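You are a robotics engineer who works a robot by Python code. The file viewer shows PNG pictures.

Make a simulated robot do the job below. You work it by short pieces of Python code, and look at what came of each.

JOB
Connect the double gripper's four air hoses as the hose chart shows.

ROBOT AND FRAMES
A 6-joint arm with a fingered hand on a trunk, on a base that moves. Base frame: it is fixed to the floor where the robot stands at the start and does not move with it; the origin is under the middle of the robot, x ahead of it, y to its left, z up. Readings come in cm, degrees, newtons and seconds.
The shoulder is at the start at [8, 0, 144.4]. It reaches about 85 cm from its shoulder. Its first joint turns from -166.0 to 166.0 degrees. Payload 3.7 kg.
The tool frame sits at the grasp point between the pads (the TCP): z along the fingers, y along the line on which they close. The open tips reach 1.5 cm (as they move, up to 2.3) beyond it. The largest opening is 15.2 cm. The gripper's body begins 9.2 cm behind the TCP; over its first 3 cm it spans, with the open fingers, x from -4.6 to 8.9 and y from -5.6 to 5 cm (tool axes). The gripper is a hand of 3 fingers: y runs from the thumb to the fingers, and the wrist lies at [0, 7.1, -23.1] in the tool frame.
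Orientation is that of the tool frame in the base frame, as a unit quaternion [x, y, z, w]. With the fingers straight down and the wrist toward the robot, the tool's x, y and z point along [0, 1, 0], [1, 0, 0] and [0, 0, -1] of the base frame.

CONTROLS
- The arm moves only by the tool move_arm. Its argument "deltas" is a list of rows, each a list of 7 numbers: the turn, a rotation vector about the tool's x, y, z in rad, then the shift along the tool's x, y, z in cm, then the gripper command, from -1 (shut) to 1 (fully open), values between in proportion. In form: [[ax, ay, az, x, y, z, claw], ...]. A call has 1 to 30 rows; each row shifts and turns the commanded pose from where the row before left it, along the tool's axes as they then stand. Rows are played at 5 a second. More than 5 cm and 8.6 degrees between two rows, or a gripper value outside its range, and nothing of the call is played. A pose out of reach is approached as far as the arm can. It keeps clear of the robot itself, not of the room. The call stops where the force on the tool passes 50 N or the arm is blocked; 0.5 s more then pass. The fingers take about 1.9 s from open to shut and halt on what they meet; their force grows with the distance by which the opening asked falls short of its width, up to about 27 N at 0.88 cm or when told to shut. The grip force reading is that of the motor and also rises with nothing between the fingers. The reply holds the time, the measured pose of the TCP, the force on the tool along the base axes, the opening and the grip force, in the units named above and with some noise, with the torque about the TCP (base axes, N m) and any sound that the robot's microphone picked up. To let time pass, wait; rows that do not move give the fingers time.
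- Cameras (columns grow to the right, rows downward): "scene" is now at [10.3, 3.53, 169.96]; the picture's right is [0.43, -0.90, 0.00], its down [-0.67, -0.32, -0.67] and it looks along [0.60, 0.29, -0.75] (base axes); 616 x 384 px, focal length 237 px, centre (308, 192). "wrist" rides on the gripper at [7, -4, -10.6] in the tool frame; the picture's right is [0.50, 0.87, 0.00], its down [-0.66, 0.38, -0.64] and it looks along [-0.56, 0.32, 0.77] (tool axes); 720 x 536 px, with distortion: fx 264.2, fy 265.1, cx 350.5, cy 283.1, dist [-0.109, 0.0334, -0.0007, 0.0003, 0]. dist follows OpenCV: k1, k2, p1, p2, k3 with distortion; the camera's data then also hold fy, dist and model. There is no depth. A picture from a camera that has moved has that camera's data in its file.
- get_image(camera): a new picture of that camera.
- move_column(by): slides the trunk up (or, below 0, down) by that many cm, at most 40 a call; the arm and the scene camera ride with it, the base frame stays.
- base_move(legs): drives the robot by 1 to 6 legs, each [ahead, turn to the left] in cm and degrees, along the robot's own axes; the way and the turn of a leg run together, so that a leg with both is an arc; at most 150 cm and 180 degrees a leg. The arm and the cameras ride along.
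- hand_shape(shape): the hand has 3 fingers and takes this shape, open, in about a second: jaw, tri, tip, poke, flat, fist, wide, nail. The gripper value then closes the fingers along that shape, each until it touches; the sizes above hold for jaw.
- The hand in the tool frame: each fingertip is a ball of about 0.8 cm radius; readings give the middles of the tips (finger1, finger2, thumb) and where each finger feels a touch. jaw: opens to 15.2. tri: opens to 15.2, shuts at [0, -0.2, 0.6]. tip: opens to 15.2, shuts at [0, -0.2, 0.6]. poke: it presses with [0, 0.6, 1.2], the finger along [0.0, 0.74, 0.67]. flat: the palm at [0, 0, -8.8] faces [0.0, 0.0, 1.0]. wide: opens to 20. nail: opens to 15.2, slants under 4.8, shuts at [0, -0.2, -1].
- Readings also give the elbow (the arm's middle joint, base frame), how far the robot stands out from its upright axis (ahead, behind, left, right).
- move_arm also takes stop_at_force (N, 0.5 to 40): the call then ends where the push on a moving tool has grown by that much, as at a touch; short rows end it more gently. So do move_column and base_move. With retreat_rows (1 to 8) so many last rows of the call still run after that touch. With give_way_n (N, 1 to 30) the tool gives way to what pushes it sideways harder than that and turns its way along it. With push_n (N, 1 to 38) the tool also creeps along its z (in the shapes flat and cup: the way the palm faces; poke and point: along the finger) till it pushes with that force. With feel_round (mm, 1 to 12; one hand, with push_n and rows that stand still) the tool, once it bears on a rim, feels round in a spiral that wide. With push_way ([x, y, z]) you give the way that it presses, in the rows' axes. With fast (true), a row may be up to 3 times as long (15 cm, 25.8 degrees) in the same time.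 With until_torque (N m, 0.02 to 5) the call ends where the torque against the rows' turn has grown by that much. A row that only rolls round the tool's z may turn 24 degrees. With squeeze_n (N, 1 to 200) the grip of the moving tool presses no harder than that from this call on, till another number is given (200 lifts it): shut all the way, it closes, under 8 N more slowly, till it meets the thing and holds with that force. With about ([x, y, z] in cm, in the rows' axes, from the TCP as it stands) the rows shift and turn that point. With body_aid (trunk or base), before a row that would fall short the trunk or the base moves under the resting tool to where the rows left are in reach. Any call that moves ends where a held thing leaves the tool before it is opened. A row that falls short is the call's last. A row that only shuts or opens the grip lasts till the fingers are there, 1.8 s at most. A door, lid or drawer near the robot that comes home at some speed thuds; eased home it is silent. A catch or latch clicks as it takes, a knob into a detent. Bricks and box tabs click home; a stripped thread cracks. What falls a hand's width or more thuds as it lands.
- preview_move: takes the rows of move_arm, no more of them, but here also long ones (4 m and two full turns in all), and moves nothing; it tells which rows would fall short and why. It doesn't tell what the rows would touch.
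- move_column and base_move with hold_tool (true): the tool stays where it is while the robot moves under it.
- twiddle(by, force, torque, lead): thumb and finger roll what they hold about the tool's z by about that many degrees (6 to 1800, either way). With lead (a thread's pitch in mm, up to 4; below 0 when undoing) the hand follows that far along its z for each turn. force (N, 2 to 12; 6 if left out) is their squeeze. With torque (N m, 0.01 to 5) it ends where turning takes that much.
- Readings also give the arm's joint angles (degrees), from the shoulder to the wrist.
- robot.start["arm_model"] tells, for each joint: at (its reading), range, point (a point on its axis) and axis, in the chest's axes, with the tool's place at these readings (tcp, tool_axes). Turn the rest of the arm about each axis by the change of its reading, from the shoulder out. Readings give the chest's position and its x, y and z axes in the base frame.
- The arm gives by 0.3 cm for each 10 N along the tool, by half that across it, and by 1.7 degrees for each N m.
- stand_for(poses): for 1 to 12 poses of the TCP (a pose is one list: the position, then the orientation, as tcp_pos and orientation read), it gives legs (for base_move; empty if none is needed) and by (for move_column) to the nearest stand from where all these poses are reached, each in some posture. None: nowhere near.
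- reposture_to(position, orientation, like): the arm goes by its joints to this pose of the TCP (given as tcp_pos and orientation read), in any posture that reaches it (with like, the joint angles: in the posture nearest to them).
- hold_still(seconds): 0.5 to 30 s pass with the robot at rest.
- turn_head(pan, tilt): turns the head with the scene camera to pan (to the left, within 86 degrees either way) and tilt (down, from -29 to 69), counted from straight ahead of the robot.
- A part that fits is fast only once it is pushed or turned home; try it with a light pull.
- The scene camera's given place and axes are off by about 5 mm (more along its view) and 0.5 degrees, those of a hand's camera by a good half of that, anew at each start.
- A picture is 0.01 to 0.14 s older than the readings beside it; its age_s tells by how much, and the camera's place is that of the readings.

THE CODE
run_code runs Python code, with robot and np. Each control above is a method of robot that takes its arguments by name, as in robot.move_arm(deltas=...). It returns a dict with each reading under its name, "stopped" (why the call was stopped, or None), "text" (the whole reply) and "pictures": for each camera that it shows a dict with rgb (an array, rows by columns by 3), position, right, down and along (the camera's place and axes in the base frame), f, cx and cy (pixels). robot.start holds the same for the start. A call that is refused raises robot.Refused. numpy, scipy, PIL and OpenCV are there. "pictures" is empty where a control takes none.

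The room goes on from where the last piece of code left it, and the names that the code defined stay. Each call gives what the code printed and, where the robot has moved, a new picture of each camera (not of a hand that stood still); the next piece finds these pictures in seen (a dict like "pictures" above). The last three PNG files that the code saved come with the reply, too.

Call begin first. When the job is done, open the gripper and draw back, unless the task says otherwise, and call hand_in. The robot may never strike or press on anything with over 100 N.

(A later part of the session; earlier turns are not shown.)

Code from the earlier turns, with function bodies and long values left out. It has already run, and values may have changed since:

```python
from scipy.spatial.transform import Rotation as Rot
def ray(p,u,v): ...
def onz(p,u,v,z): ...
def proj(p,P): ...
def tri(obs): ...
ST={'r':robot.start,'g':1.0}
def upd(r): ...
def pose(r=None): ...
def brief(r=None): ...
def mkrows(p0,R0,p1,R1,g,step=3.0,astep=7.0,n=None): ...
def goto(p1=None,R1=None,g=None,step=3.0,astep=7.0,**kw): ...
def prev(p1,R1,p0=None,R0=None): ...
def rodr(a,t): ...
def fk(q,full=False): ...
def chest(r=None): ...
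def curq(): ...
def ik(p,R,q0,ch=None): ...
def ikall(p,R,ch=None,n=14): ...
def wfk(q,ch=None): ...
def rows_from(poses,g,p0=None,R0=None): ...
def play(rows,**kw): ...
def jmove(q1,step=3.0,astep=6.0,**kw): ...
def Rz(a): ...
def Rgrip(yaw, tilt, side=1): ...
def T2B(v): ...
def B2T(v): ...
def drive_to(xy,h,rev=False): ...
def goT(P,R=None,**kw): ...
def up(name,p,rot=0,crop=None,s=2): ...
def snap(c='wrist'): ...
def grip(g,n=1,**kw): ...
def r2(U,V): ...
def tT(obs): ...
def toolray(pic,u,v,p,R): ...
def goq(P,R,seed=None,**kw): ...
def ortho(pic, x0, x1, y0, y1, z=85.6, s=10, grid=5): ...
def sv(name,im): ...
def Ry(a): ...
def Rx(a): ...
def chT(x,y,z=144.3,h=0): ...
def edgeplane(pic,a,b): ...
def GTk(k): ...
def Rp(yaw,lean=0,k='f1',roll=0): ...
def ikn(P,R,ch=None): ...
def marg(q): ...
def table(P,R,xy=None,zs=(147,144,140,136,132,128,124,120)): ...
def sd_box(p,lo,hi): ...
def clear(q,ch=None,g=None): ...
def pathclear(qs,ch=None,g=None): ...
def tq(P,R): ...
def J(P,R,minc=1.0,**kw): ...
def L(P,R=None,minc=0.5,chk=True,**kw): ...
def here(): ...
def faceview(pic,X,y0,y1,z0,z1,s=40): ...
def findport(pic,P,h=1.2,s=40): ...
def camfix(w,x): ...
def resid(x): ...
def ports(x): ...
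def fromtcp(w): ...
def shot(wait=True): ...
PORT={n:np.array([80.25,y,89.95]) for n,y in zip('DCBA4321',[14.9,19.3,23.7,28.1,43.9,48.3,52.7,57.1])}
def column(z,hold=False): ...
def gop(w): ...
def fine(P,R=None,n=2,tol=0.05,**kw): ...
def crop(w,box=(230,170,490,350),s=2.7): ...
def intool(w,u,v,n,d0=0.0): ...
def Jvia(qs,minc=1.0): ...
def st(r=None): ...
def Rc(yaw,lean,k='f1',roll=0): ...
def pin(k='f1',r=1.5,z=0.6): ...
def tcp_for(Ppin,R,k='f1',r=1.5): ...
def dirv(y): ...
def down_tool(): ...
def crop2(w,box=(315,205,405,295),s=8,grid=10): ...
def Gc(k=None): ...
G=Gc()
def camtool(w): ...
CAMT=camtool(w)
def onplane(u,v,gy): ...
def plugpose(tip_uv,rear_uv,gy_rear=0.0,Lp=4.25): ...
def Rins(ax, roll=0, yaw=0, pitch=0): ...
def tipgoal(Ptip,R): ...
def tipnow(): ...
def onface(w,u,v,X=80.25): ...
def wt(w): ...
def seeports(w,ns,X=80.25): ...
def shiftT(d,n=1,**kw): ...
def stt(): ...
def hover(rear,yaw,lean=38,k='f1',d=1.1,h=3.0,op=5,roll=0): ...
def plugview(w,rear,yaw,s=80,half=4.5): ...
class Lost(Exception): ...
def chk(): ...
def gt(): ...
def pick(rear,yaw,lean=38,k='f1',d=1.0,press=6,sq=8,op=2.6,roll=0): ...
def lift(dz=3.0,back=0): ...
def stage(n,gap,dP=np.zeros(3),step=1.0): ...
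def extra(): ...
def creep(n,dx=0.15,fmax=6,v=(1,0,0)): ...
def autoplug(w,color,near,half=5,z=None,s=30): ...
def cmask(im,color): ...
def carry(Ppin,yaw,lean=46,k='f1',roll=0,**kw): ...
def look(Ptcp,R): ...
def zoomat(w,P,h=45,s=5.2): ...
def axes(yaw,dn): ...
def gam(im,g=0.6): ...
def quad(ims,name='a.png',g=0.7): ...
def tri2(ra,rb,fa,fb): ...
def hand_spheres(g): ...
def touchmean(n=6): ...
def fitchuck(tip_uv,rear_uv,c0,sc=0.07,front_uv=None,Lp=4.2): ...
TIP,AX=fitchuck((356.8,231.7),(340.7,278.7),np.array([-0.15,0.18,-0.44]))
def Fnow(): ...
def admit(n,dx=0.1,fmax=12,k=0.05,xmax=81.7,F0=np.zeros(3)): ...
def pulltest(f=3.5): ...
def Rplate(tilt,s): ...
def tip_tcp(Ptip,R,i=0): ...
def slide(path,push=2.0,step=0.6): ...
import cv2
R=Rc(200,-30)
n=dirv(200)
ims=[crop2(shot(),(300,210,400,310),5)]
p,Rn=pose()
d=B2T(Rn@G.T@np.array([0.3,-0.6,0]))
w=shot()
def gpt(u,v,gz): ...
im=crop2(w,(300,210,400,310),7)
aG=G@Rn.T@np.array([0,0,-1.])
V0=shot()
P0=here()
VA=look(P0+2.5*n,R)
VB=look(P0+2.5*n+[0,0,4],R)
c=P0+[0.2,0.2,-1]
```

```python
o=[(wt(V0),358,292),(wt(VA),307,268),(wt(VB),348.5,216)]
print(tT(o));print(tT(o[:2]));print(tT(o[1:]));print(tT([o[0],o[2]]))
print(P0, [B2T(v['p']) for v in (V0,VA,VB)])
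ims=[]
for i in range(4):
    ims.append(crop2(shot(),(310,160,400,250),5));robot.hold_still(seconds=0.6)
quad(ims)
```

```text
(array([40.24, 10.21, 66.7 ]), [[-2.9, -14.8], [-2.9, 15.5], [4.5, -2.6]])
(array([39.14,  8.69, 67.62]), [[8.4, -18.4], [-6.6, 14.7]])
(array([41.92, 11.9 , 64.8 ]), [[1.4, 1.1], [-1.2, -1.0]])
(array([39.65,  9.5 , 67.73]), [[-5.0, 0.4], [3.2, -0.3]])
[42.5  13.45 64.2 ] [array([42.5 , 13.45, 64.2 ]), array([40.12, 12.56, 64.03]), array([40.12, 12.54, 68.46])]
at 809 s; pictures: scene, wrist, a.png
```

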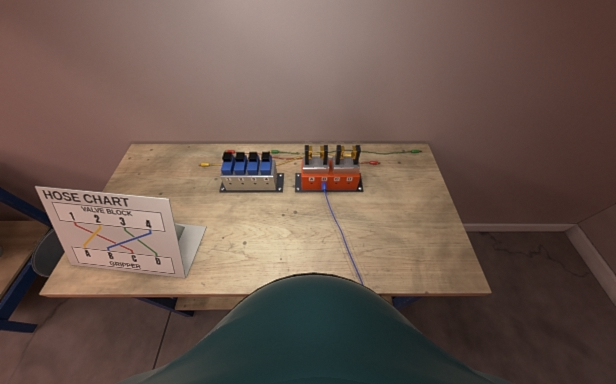

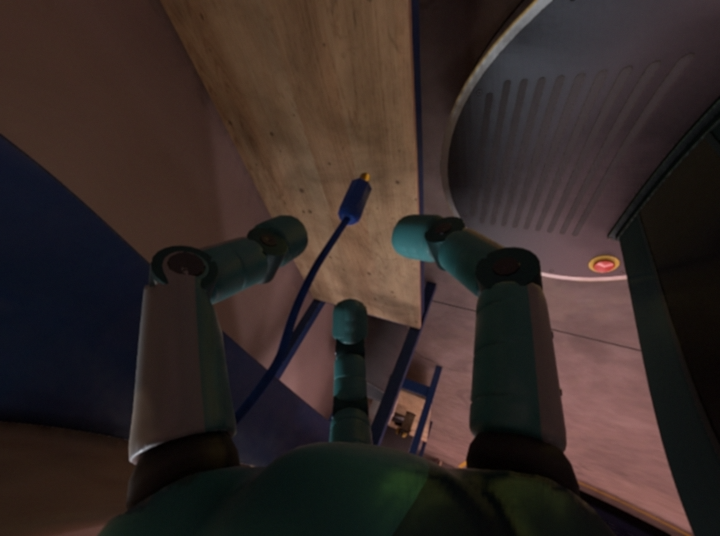

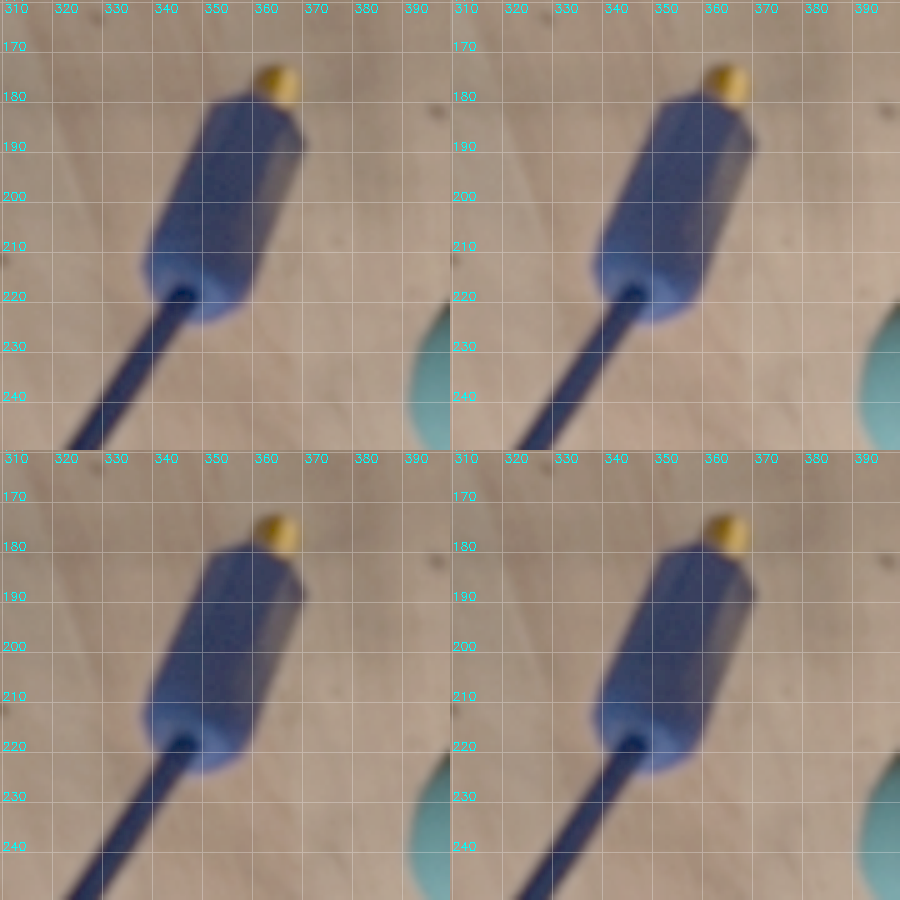

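```python
rear=np.array([42.1,12.05,64.6]);a=np.array([0,0,-1.])
R=Rc(200,-41)
def chuckT(rear,a,R,d=1.15): return rear+d*a-B2T(R@np.array([0,0,0.55]))
T=chuckT(rear,a,R);print(table(T,R))
L(T+3*n+[0,0,0.5],R,chk=False);grip(gop(3.2),3)
L(T,R,chk=False,step=0.6,stop_at_force=2.5);fine(T,R)
def marks(w,rear,a,box=(300,210,400,310),s=5):
    im=crop2(w,box,s)
    for s_ in(0,3.0,4.2):
        uv=proj(wt(w),T2B(rear+s_*a))[0];cv2.circle(im,(int((uv[0]-box[0]+.5)*s),int((uv[1]-box[1]+.5)*s)),4,(0,255,0),-1)
    return im
w=shot();sv('a.png',marks(w,rear,a,s=7))
```

```text
147:- 144:- 140:- 136:32(e34) 132:41(e60) 128:38(e76) 124:36(e88) 120:33(e99)
off by [ 0.26  0.21 -0.14] 0.3
at 815 s; pictures: scene, wrist, a.png
```

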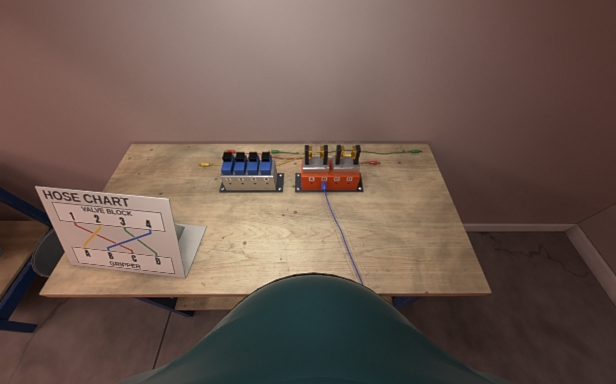

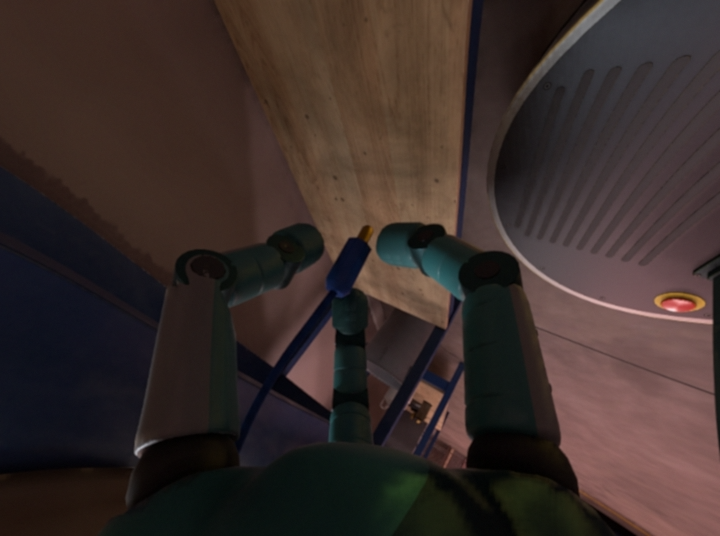

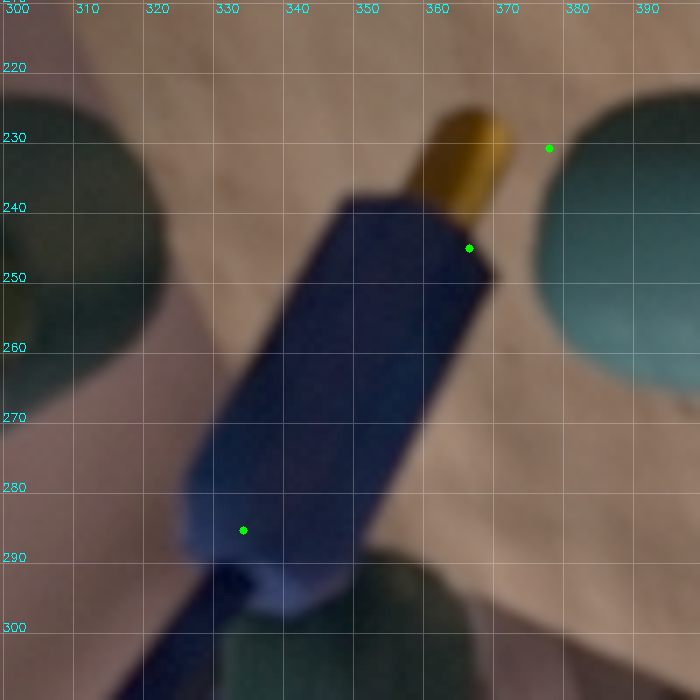

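```python
bx=(300,210,400,310)
grip(gop(2.0),4);gt();ims=[crop2(shot(),bx,5)]
grip(-1,6,squeeze_n=7);gt();ims.append(crop2(shot(),bx,5))
quad(ims)
```

```text
G tips [[1.36, 0.0, -0.38], [-0.79, -1.41, -0.53], [-0.81, 1.46, -0.52]] touch [[0.74, 0.08, -0.82], [-0.77, -0.67, -0.33], [-0.48, 0.71, -0.45]] op 1.9 gf 1.3 F [ 0.2  -0.13 -0.08] z 63.78
  G tips [[1.24, 0.07, -0.54], [-0.75, -1.23, -0.55], [-0.7, 1.28, -0.57]] touch [[0.7, 0.21, -0.72], [-0.68, -0.64, -0.39], [-0.4, 0.68, -0.52]] op 1.48 gf 6.8 F [-0.04 -0.   -0.05] z 63.78
at 819 s; pictures: scene, wrist, a.png
```

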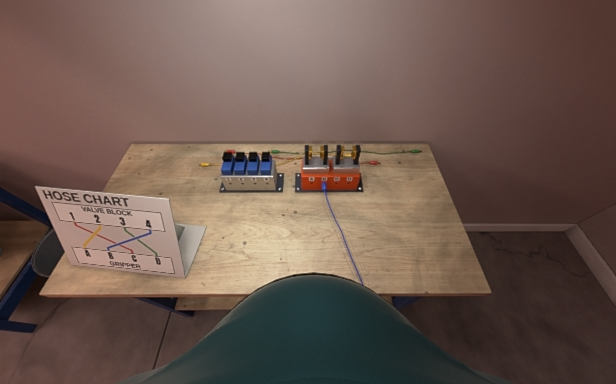

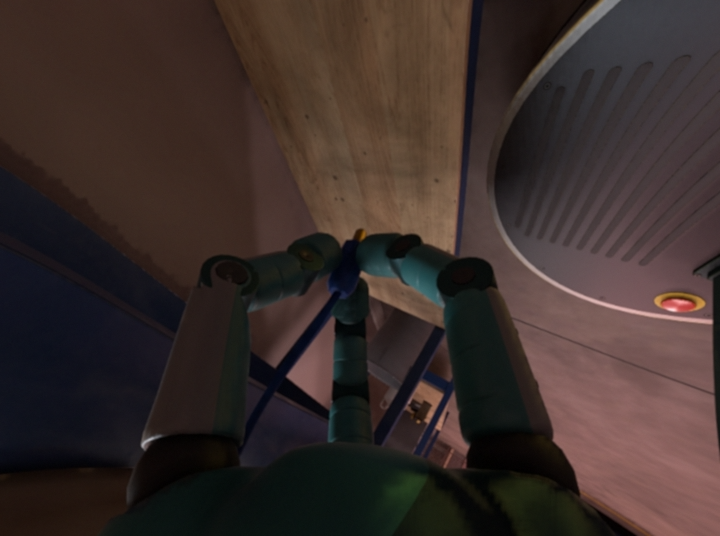

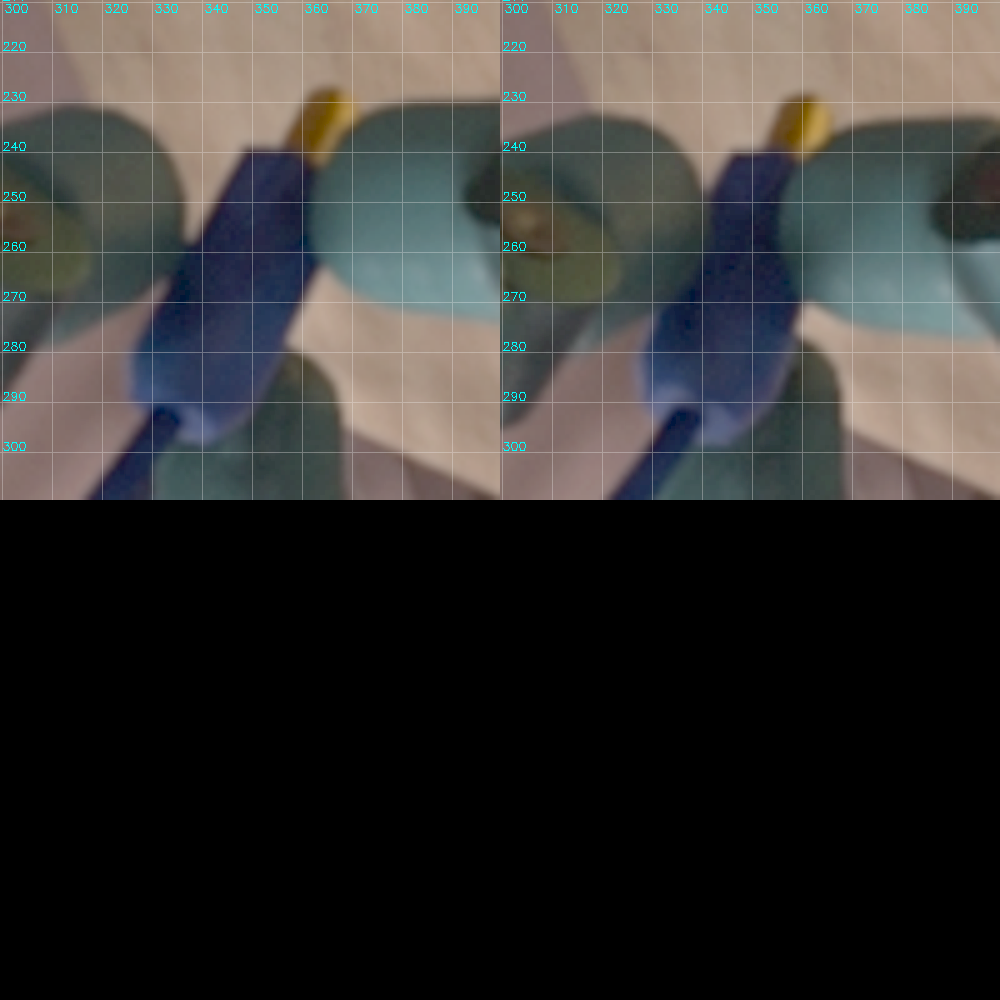

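```python
grip(-1,3,squeeze_n=14);gt();ims=[crop2(shot(),bx,5)]
grip(-1,3,squeeze_n=22);gt();w=shot()
tm=touchmean();print(tm,tm.mean(0))
sv('a.png',crop2(w,(310,215,390,305),10))
```

```text
G tips [[1.15, -0.02, -0.56], [-0.73, -1.2, -0.37], [-0.66, 1.21, -0.49]] touch [[0.65, 0.2, -0.71], [-0.67, -0.55, -0.47], [-0.34, 0.66, -0.36]] op 1.53 gf 14.1 F [ 0.   -0.12 -0.17] z 63.78
  G tips [[1.15, -0.02, -0.56], [-0.67, -1.03, -0.34], [-0.72, 1.12, -0.45]] touch [[0.7, 0.17, -0.66], [-0.61, -0.58, -0.33], [-0.45, 0.65, -0.48]] op 1.53 gf 21.7 F [-0.09 -0.25  0.05] z 63.78
[[ 0.72  0.17 -0.69]
 [-0.61 -0.62 -0.3 ]
 [-0.4   0.69 -0.4 ]] [-0.1   0.08 -0.47]
at 825 s; pictures: scene, wrist, a.png
```

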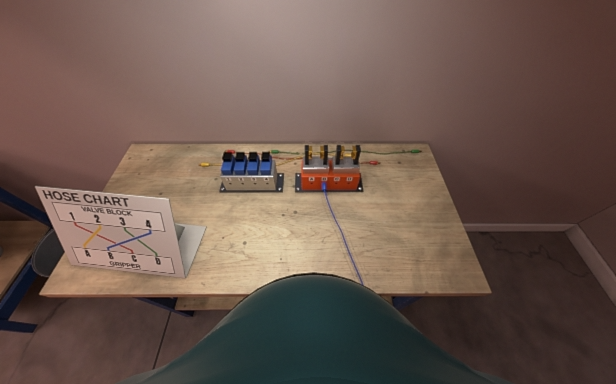

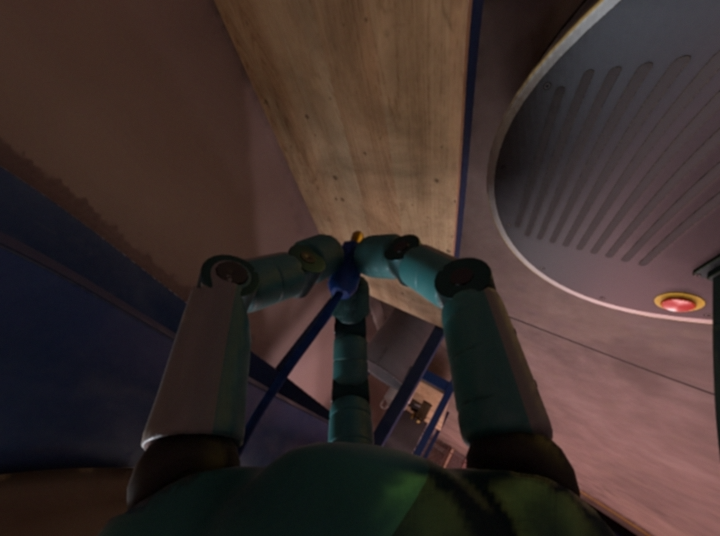

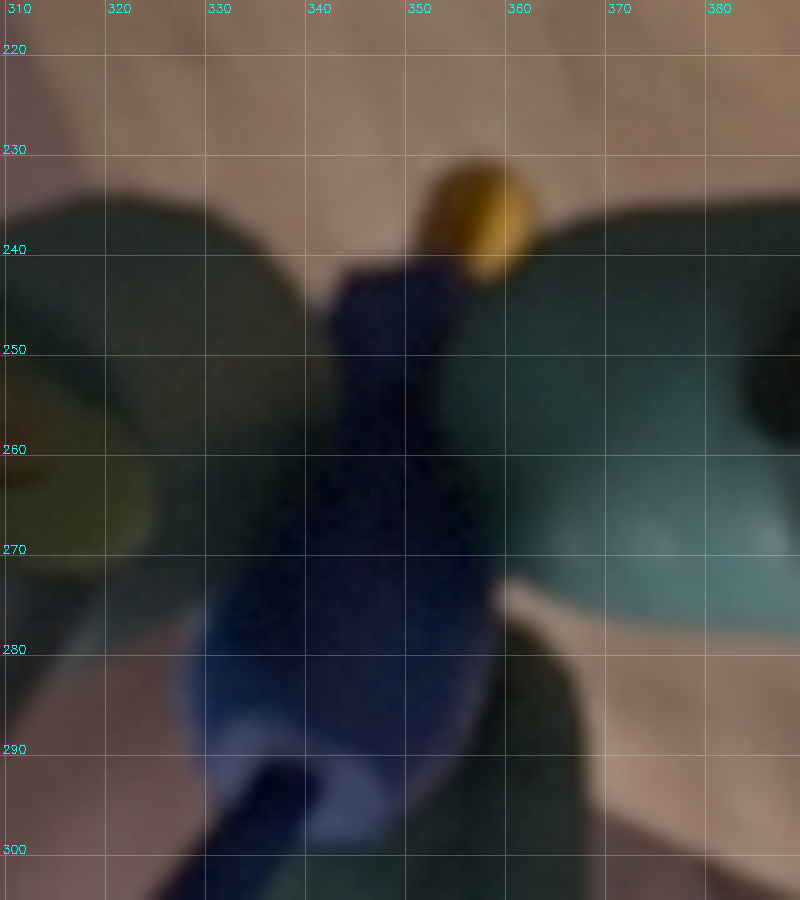

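```python
TIP0,AX0=TIP.copy(),AX.copy()
TIP,AX=fitchuck(np.array([357.5,235]),np.array([341.5,287.5]),tm.mean(0))
print(G@TIP0,G@AX0,'->',G@TIP,G@AX)
ft=np.array(ST['r']['fingertips'])
print('finger front beyond sleeve front:',(ft-(TIP-1.25*AX))@AX+0.8, 'old',(ft-(TIP0-1.25*AX0))@AX0+0.8)
```

```text
tip [ 0.6   0.1  -3.19] rear [-0.42  0.05  0.88] theta 76.0 yaw 0.6 res [-0.05 -0.01 -0.08 -0.02  0.22 -0.21] sd [0.05 0.05 0.01 0.01 0.08]
[ 0.55  0.08 -3.66] [ 0.22 -0.04 -0.98] -> [ 0.6   0.1  -3.19] [ 0.24  0.01 -0.97]
finger front beyond sleeve front: [-0.37 -1.04 -0.92] old [-0.84 -1.41 -1.39]
at 825 s; pictures: none, as the robot has not moved
```

```python
grip(gop(2.6),4)
shiftT([0,0,0.42],2);upd(robot.hold_still(seconds=1))
ims=[crop2(shot(),bx,5)]
grip(gop(2.0),4);gt()
grip(-1,6,squeeze_n=7);gt();ims.append(crop2(shot(),bx,5))
quad(ims)
```

```text
G tips [[1.5, 0.01, -0.49], [-0.81, -1.44, -0.48], [-0.81, 1.34, -0.49]] touch [None, [-0.54, -0.75, -0.29], [-0.37, 0.78, -0.4]] op 1.87 gf 1.6 F [-0.14 -0.06 -0.04] z 64.17
  G tips [[1.39, 0.04, -0.54], [-0.65, -1.26, -0.4], [-0.76, 1.19, -0.49]] touch [[0.79, 0.05, -0.65], [-0.56, -0.68, -0.28], [-0.24, 0.69, -0.48]] op 1.78 gf 7.8 F [-0.04 -0.05  0.02] z 64.17
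at 833 s; pictures: scene, wrist, a.png
```

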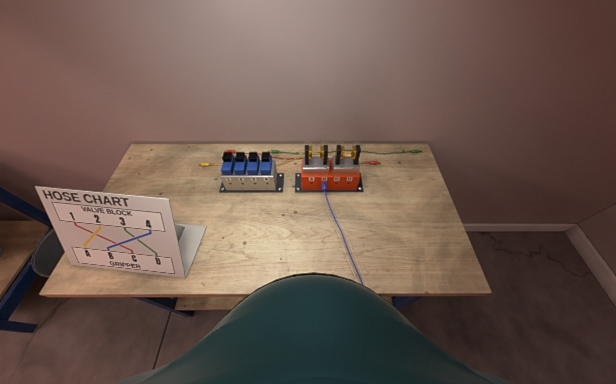

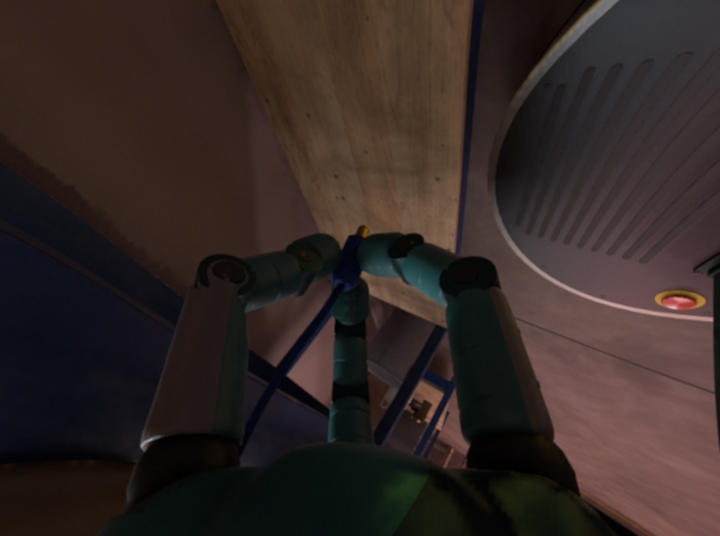

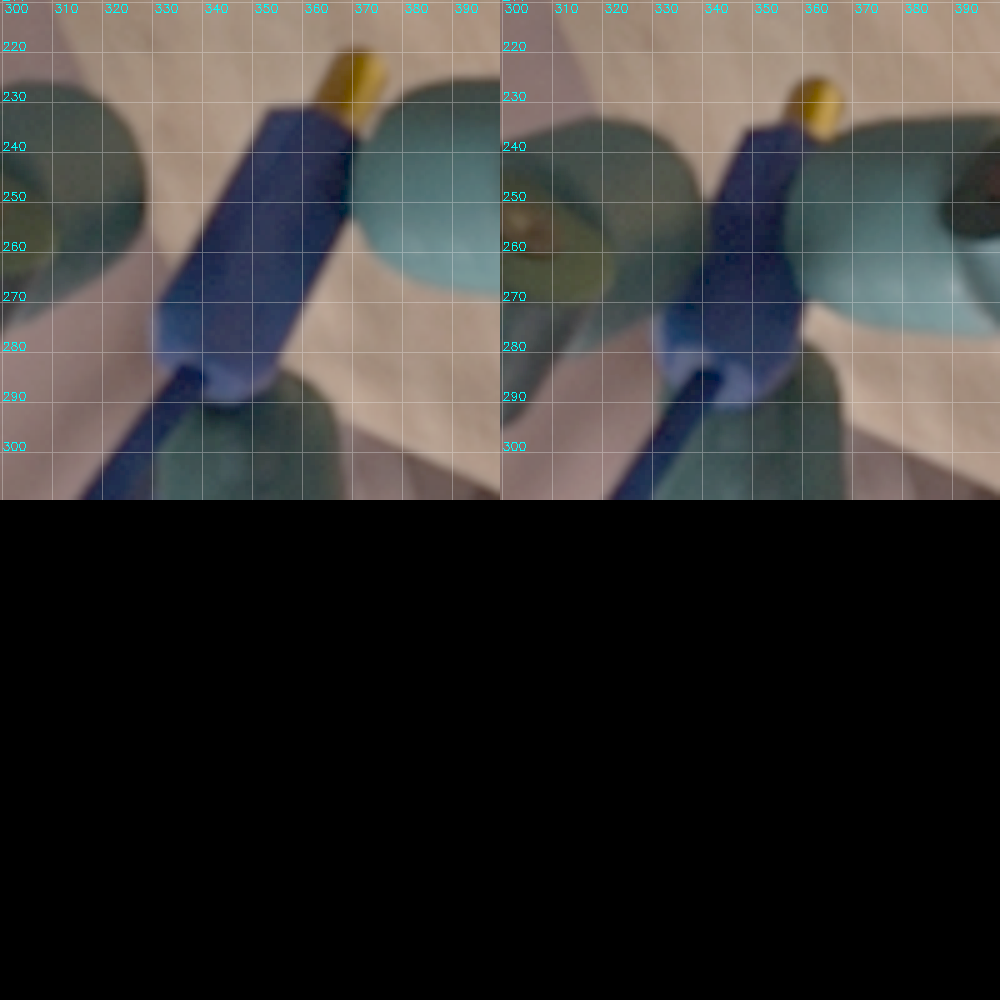

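```python
grip(-1,3,squeeze_n=14);grip(-1,3,squeeze_n=22);gt()
L([38.5,14,66],Rc(200,-30),step=1.0);chk()
column(147);chk();gt()
L([38,17,92],Rc(210,-12),step=1.5);chk();gt()
```

```text
G tips [[1.14, -0.07, -0.38], [-0.65, -1.11, -0.37], [-0.68, 1.1, -0.36]] touch [[0.8, 0.13, -0.74], [-0.66, -0.64, -0.28], [-0.33, 0.72, -0.39]] op 1.74 gf 21.5 F [-0.02  0.17  0.18] z 64.17
  G tips [[1.14, -0.07, -0.38], [-0.65, -1.11, -0.37], [-0.68, 1.1, -0.36]] touch [[0.82, 0.12, -0.64], [-0.51, -0.47, -0.34], [-0.41, 0.75, -0.38]] op 1.74 gf 21.9 F [ 0.39 -0.06 -0.3 ] z 80.76
  G tips [[1.14, -0.07, -0.38], [-0.65, -1.11, -0.37], [-0.68, 1.1, -0.36]] touch [[0.55, 0.12, -0.61], [-0.54, -0.6, -0.21], [-0.38, 0.66, -0.38]] op 1.75 gf 22.2 F [0.54 0.82 0.4 ] z 92.19
at 840 s; pictures: scene, wrist
```

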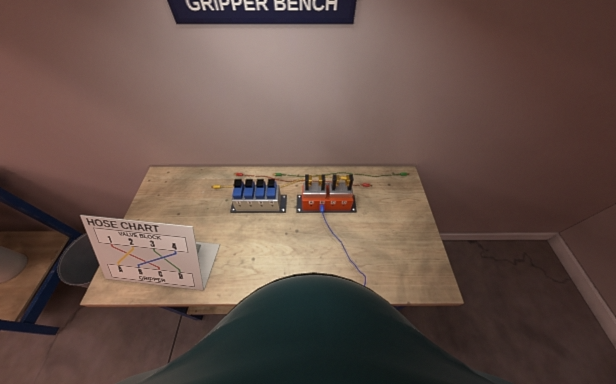

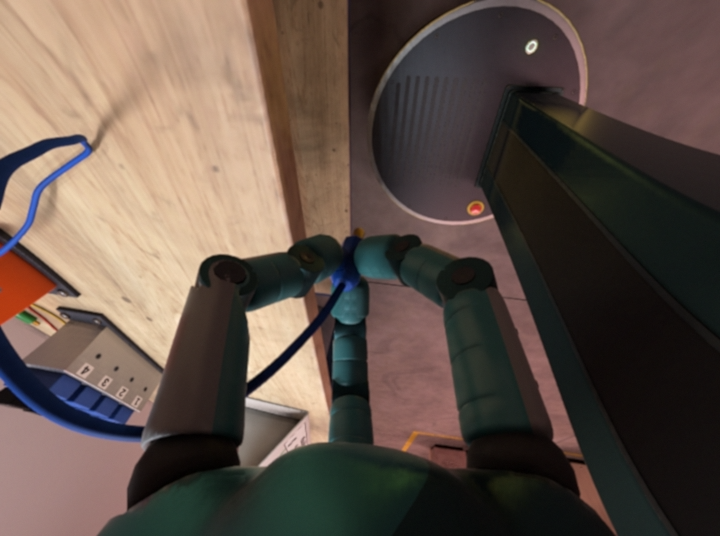

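```python
path=[([44,16,97],225,15),([48,14,99],245,38),([53,14,100],270,52),([58,22,100],300,62),([64,34,99],335,70),([70,43,94],360,76)]
for P,y,l in path:
    q,D=ikn(P,Rc(y,l));print(P,y,l,q.round(0),round(marg(q)),{k:round(v,1) for k,v in clear(q).items() if v<6})
```

```text
[44, 16, 97] 225 15 [ 25. -22. 133.  -5. -77. 165.] 7 {}
[48, 14, 99] 245 38 [  6. -14. 125. -23. -83. 155.] 17 {}
[53, 14, 100] 270 52 [ -3. -16. 122. -27. -72. 137.] 25 {}
[58, 22, 100] 300 62 [-20. -20. 118. -30. -57. 128.] 29 {}
[64, 34, 99] 335 70 [-27. -19. 110. -13. -36.  96.] 37 {}
[70, 43, 94] 360 76 [-20.  -8.  84.  46. -24.  22.] 58 {}
at 840 s; pictures: none, as the robot has not moved
```

```python
ims=[]
for P,y,l in path[:4]:
    L(P,Rc(y,l),step=1.5,astep=4);chk();print(Fnow(),ST['r']['stopped']);ims.append(cv2.resize(shot(False)['rgb'],None,fx=0.8,fy=0.8))
quad(ims)
```

```text
off by [-3.25  0.   -2.58] 16.0
[ 0.35 -0.97  0.1 ] None
off by [-7.53  1.36 -4.6 ] 45.8
[0.47 0.43 0.5 ] None
off by [-12.47   0.56  -5.6 ] 71.7
[ 1.15 -0.39 -0.1 ] None
off by [-16.13  -8.14  -5.6 ] 99.0
[ 0.62  0.1  -0.2 ] None
at 844 s; pictures: scene, wrist, a.png
```

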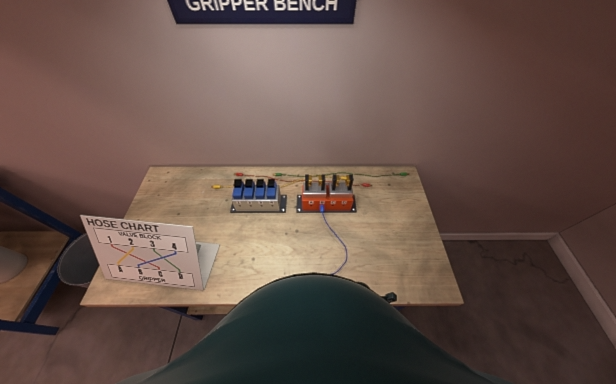

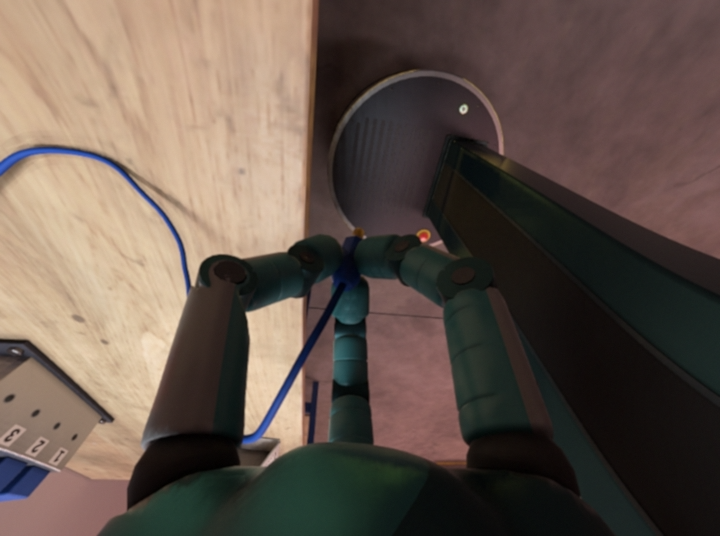

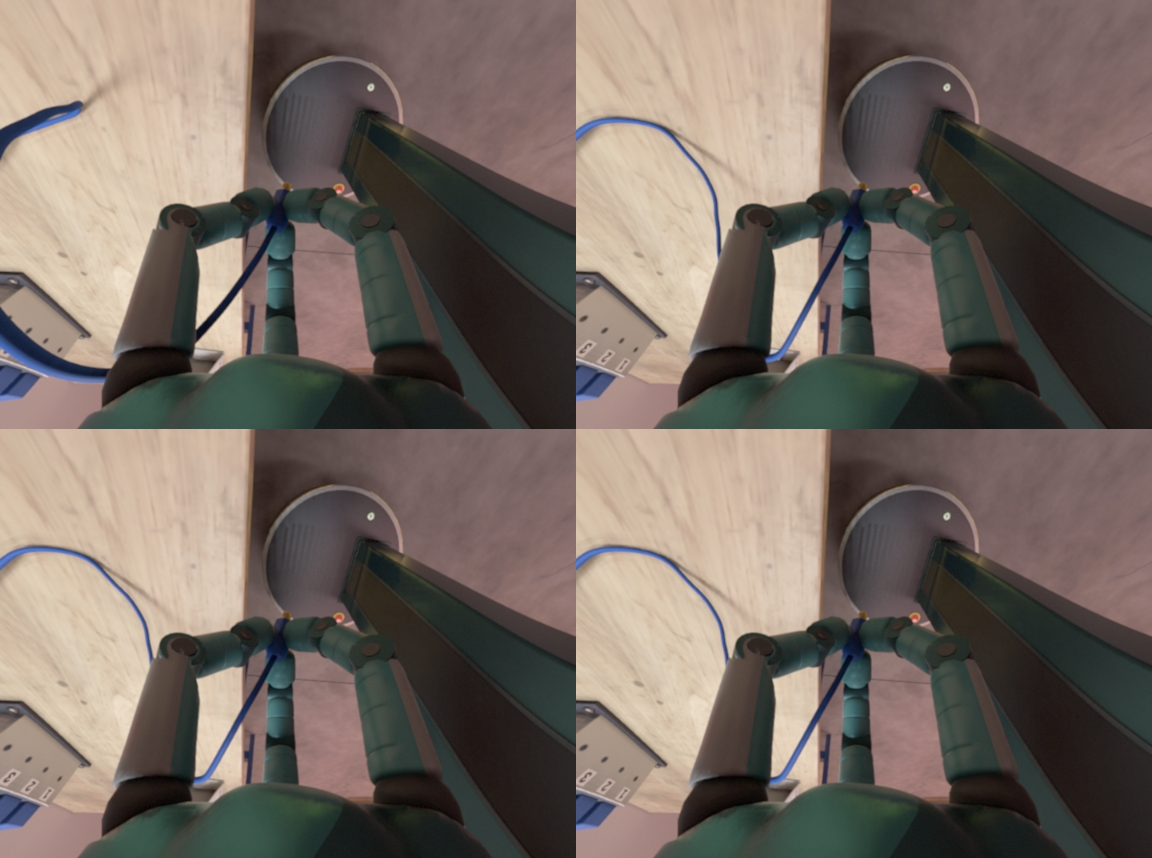

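```python
class Short(Exception): pass
def L(P,R=None,minc=0.5,chk=True,**kw):
    p0,R0=pose();R=R0 if R is None else R;P=np.array(P,float);P0=B2T(p0)
    rv=Rot.from_matrix(R0.T@R).as_rotvec()
    qs=[tq(P0+(P-P0)*s,R0@Rot.from_rotvec(rv*s).as_matrix()) for s in np.linspace(0.05,1,20)]
    if chk:
        c=pathclear(qs,g=kw.get('g'))
        if c and min(c.values())<=minc: raise Exception('clearance %s'%c)
    r=goT(P,R,**kw)
    if 'out of reach' in r['text']: raise Short([l for l in r['text'].split('\n') if 'out of reach' in l])
    return r
def prev(poses):
    rows=rows_from([(T2B(P),R) for P,R in poses],ST['g'])
    r=robot.preview_move(deltas=rows);print(r['text'])
for path in ([([47,10,96],215,0),([50,6,98],240,25),([55,6,100],270,48),([60,18,100],300,62),([65,32,99],335,70),([70,43,94],360,76)],):
    prev([(P,Rc(y,l)) for P,y,l in path])
    for P,y,l in path:
        q,D=ikn(P,Rc(y,l));print(P,y,l,q.round(0),round(marg(q)),{k:round(v,1) for k,v in clear(q).items() if v<6})
```

```text
would fall short: row 1 (row 1: the arm would meet the robot's body; short by 8.5 cm and 2.0 degrees; another posture of the arm reaches the last pose; with body_aid the robot looks for a place from which the rows are in reach)
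fingertips at the last pose, as now bent (base frame): [[63.0, 53.9, 95.1], [62.7, 52.8, 93.3], [62.3, 54.9, 93.3]]
[47, 10, 96] 215 0 [ 49. -13. 124.  16. -74. 157.] 15 {}
[50, 6, 98] 240 25 [ 34.  -5. 120.   0. -81. 139.] 27 {}
[55, 6, 100] 270 48 [ 20.  -9. 119.  -9. -69. 115.] 28 {}
[60, 18, 100] 300 62 [ -7. -19. 117. -19. -52. 113.] 30 {}
[65, 32, 99] 335 70 [-20. -19. 109.  -3. -35.  84.] 38 {}
[70, 43, 94] 360 76 [-20.  -8.  84.  46. -24.  22.] 58 {}
at 844 s; pictures: scene, wrist
```

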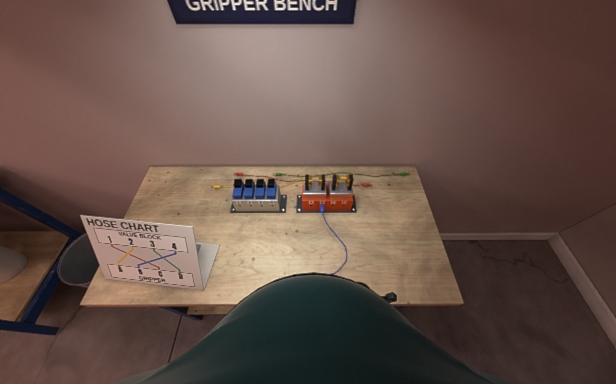

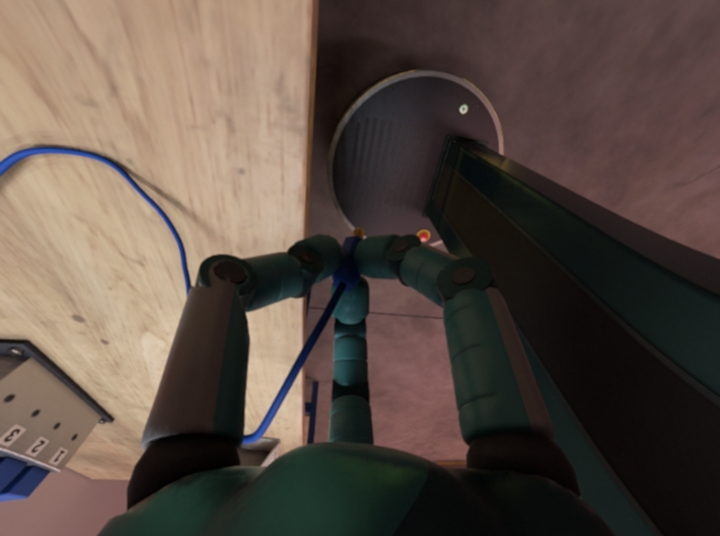

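```python
def pv(poses):
    rows=rows_from([(T2B(P),R) for P,R in poses],ST['g'])
    r=robot.preview_move(deltas=rows);t=r['text'].split('\n')[0];return 'OK' if 'short' not in t else t[:110]
p,Rn=pose();print(here(),curq())
for P,y,l in [([47,20,94],217,0),([50,16,94],217,0),([45,16,90],217,0),([40,10,94],217,0),([40,12,90],210,-10),([47,10,94],217,0),([47,10,94],217,-15),([47,17,94],217,20),([50,22,94],217,-10)]:
    q,D=ikn(P,Rc(y,l));print(P,y,l,q.round(0),pv([(P,Rc(y,l))]))
```

```text
[40.78 16.54 94.4 ] [ 50.  -30.7 131.9  18.1 -64.7 150. ]
[47, 20, 94] 217 0 [ 24. -25. 128.   1. -63. 179.] would fall short: row 1 (row 1: the arm would meet the robot's body; short by 7.1 cm and 2.0 degrees; no clear
[50, 16, 94] 217 0 [ 31. -17. 122.   6. -66. 171.] would fall short: row 1 (row 1: the arm would meet the robot's body; short by 9.3 cm and 2.0 degrees; another 
[45, 16, 90] 217 0 [ 41. -24. 119.  13. -57. 159.] would fall short: row 1 (row 1: the arm would meet the robot's body; short by 6.1 cm and 2.0 degrees; another 
[40, 10, 94] 217 0 [ 67. -20. 125.  27. -75. 136.] OK
[40, 12, 90] 210 -10 [ 76. -24. 116.  39. -68. 130.] OK
[47, 10, 94] 217 0 [ 49. -14. 120.  18. -70. 153.] OK
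[47, 10, 94] 217 -15 [ 65. -13. 116.  40. -74. 142.] OK
[47, 17, 94] 217 20 [  12.  -15.  121.  -20.  -78. -176.] would fall short: row 1 (row 1: the arm would meet the robot's body; short by 6.3 cm and 19.0 degrees; the las
[50, 22, 94] 217 -10 [ 25. -25. 126.  10. -56. 179.] would fall short: row 1 (row 1: the arm would meet the robot's body; short by 10.7 cm and 11.0 degrees; no cle
at 844 s; pictures: scene, wrist
```

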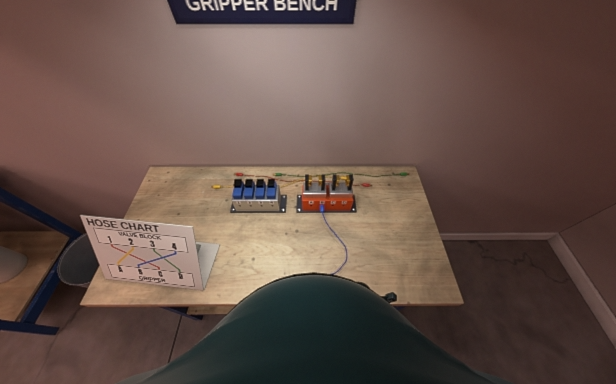

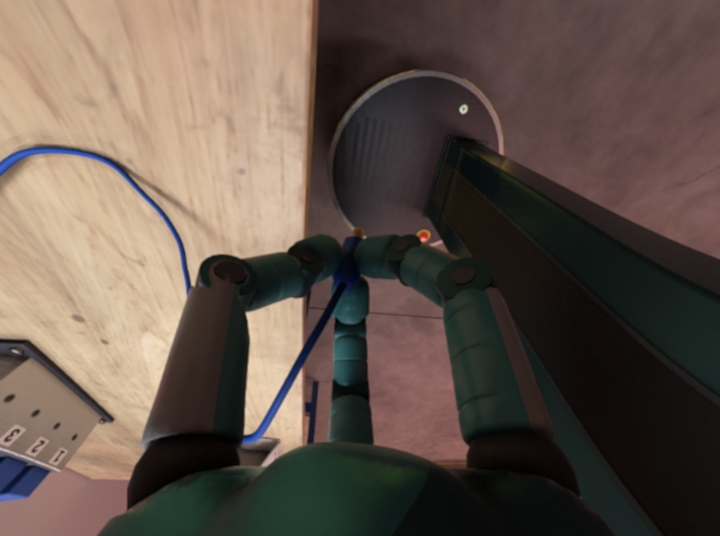

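```python
path=[([42,10,94],217,0),([48,6,96],225,10),([52,4,98],245,30),([57,6,100],270,48),([62,16,100],300,62),([66,32,99],335,70),([70,43,94],360,76)]
res=pv([(P,Rc(y,l)) for P,y,l in path]);print(res)
ims=[]
if res=='OK':
    for P,y,l in path[:5]:
        L(P,Rc(y,l),step=1.5,astep=4);chk();print(Fnow(),ST['r']['stopped']);ims.append(cv2.resize(shot(False)['rgb'],None,fx=0.8,fy=0.8))
    quad(ims[1:])
```

```text
OK
[ 0.36  0.35 -0.6 ] None
[-0.06 -0.39  0.2 ] None
[-0.38 -0.45  0.5 ] None
off by [-0.13  0.19  0.24] 0.2
[-0.33 -0.15 -1.  ] None
[ 0.09 -0.72  0.3 ] None
at 854 s; pictures: scene, wrist, a.png
```

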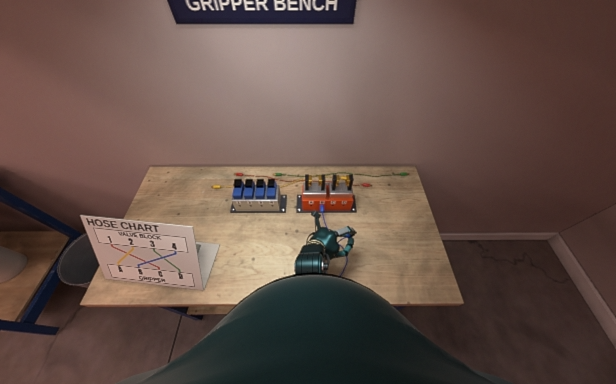

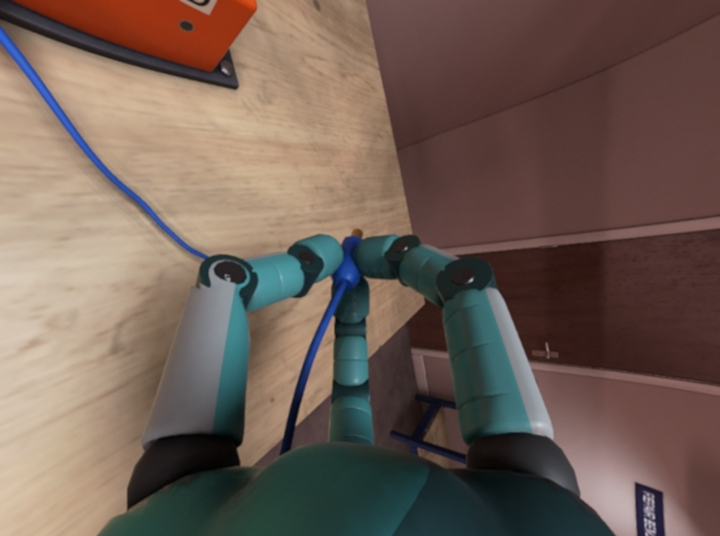

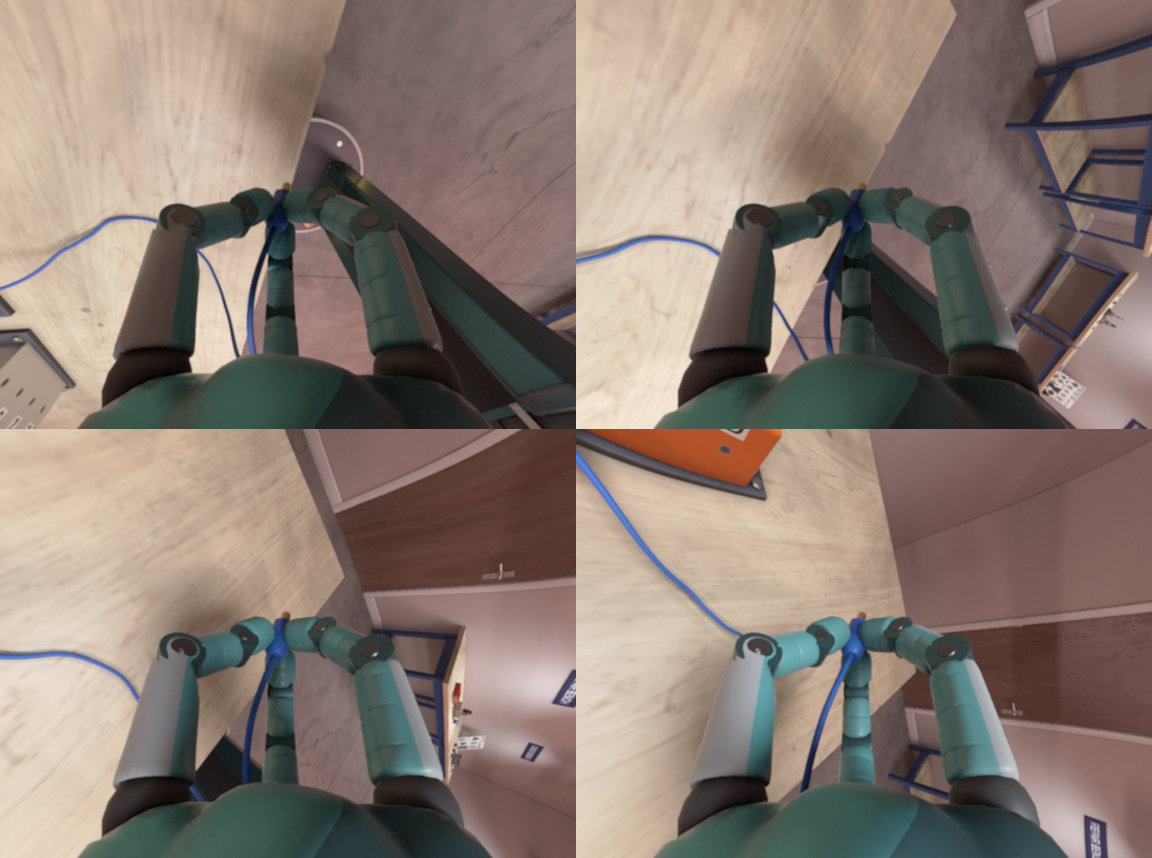

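```python
for P,y,l in path[5:]:
    L(P,Rc(y,l),step=1.5,astep=4);chk();print(Fnow(),ST['r']['stopped'])
column(140,hold=True);chk()
w=shot()
tm=touchmean();print(tm,tm.mean(0))
sv('a.png',crop2(w,(310,210,390,300),10))
```

```text
[-0.7 -0.6  0.3] None
[ 0.79 -0.74  0.6 ] None
[[ 0.61  0.13 -0.51]
 [-0.52 -0.52 -0.32]
 [-0.46  0.79 -0.38]] [-0.12  0.13 -0.4 ]
at 864 s; pictures: scene, wrist, a.png
```

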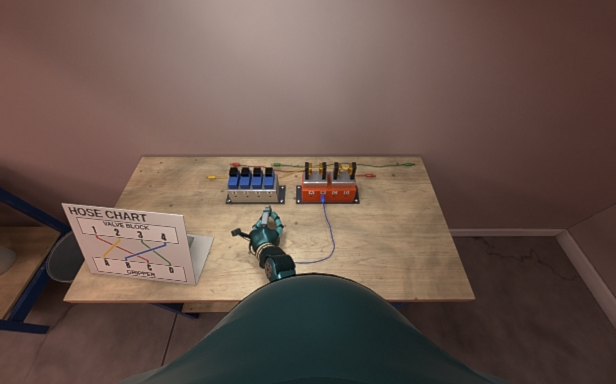

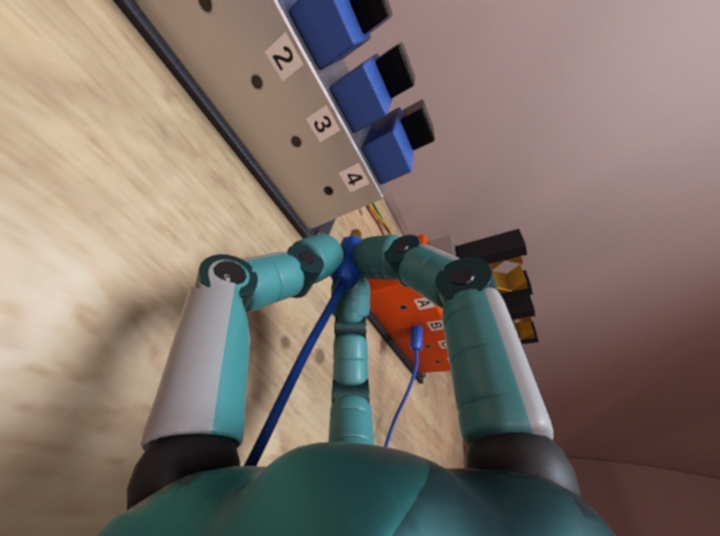

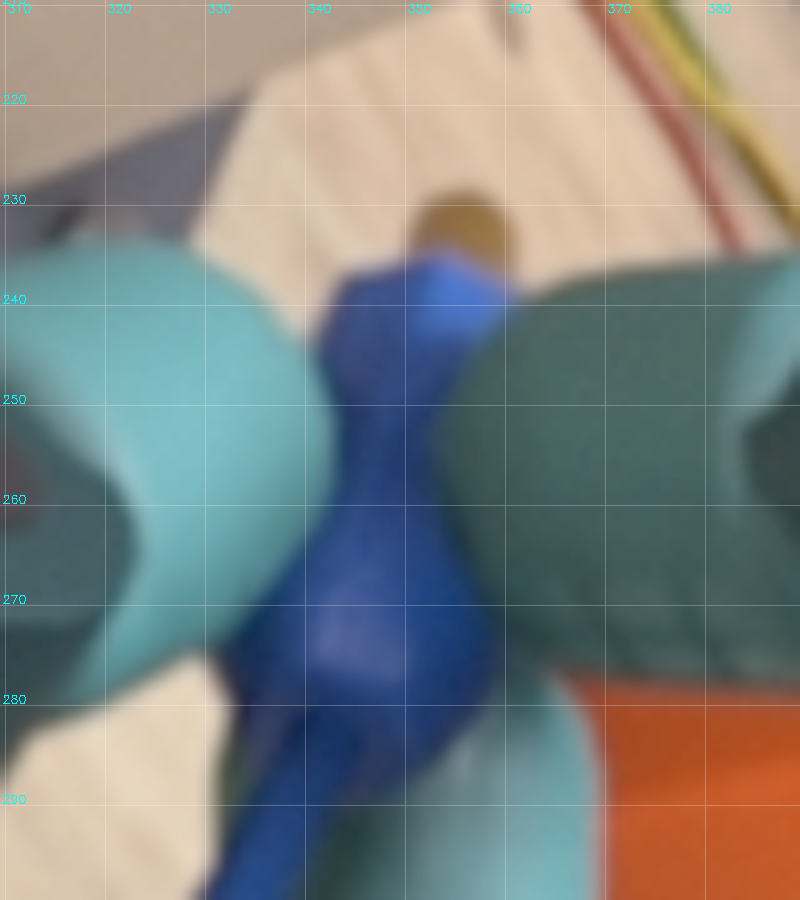

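```python
print(list(PORT.keys()))
TIP,AX=fitchuck(np.array([356,233]),np.array([344,278]),tm.mean(0))
RI=Rins(AX)
N_='4' if '4' in PORT else 4
T=tipgoal(PORT[N_]+[1.25,0,0],RI);print(T,{k:round(v,1) for k,v in clear(tq(T,RI)).items() if v<6})
stage(N_,1.8)
w=shot();print(seeports(w,list(PORT.keys())));stt()
sv('a.png',crop2(w,(290,170,410,290),7))
```

```text
['D', 'C', 'B', 'A', '4', '3', '2', '1']
tip [ 0.44 -0.03 -3.76] rear [-0.23  0.15  0.38] theta 80.8 yaw -2.4 res [-0.03 -0.01 -0.12 -0.03  0.26 -0.24] sd [0.05 0.05 0.01 0.01 0.1 ]
[77.72 43.77 90.12] {'table': 2.0, 'valve': 0.8, 'valve2': 2.6, 'apron': 5.6}
{'A': array([ 0.  ,  0.17, -0.06]), '4': array([ 0.  , -0.05, -0.03]), '3': array([ 0.  , -0.03, -0.02]), '2': array([ 0.  , -0.02, -0.02])}
tip [78.51 43.72 90.09] F [0.2  0.01 0.23] op 1.69 gf 21.7 touch [[0.6, 0.25, 0.5], [-0.73, 0.22, 0.23], [-0.06, -0.9, 0.45]]  []
at 867 s; pictures: scene, wrist, a.png
```

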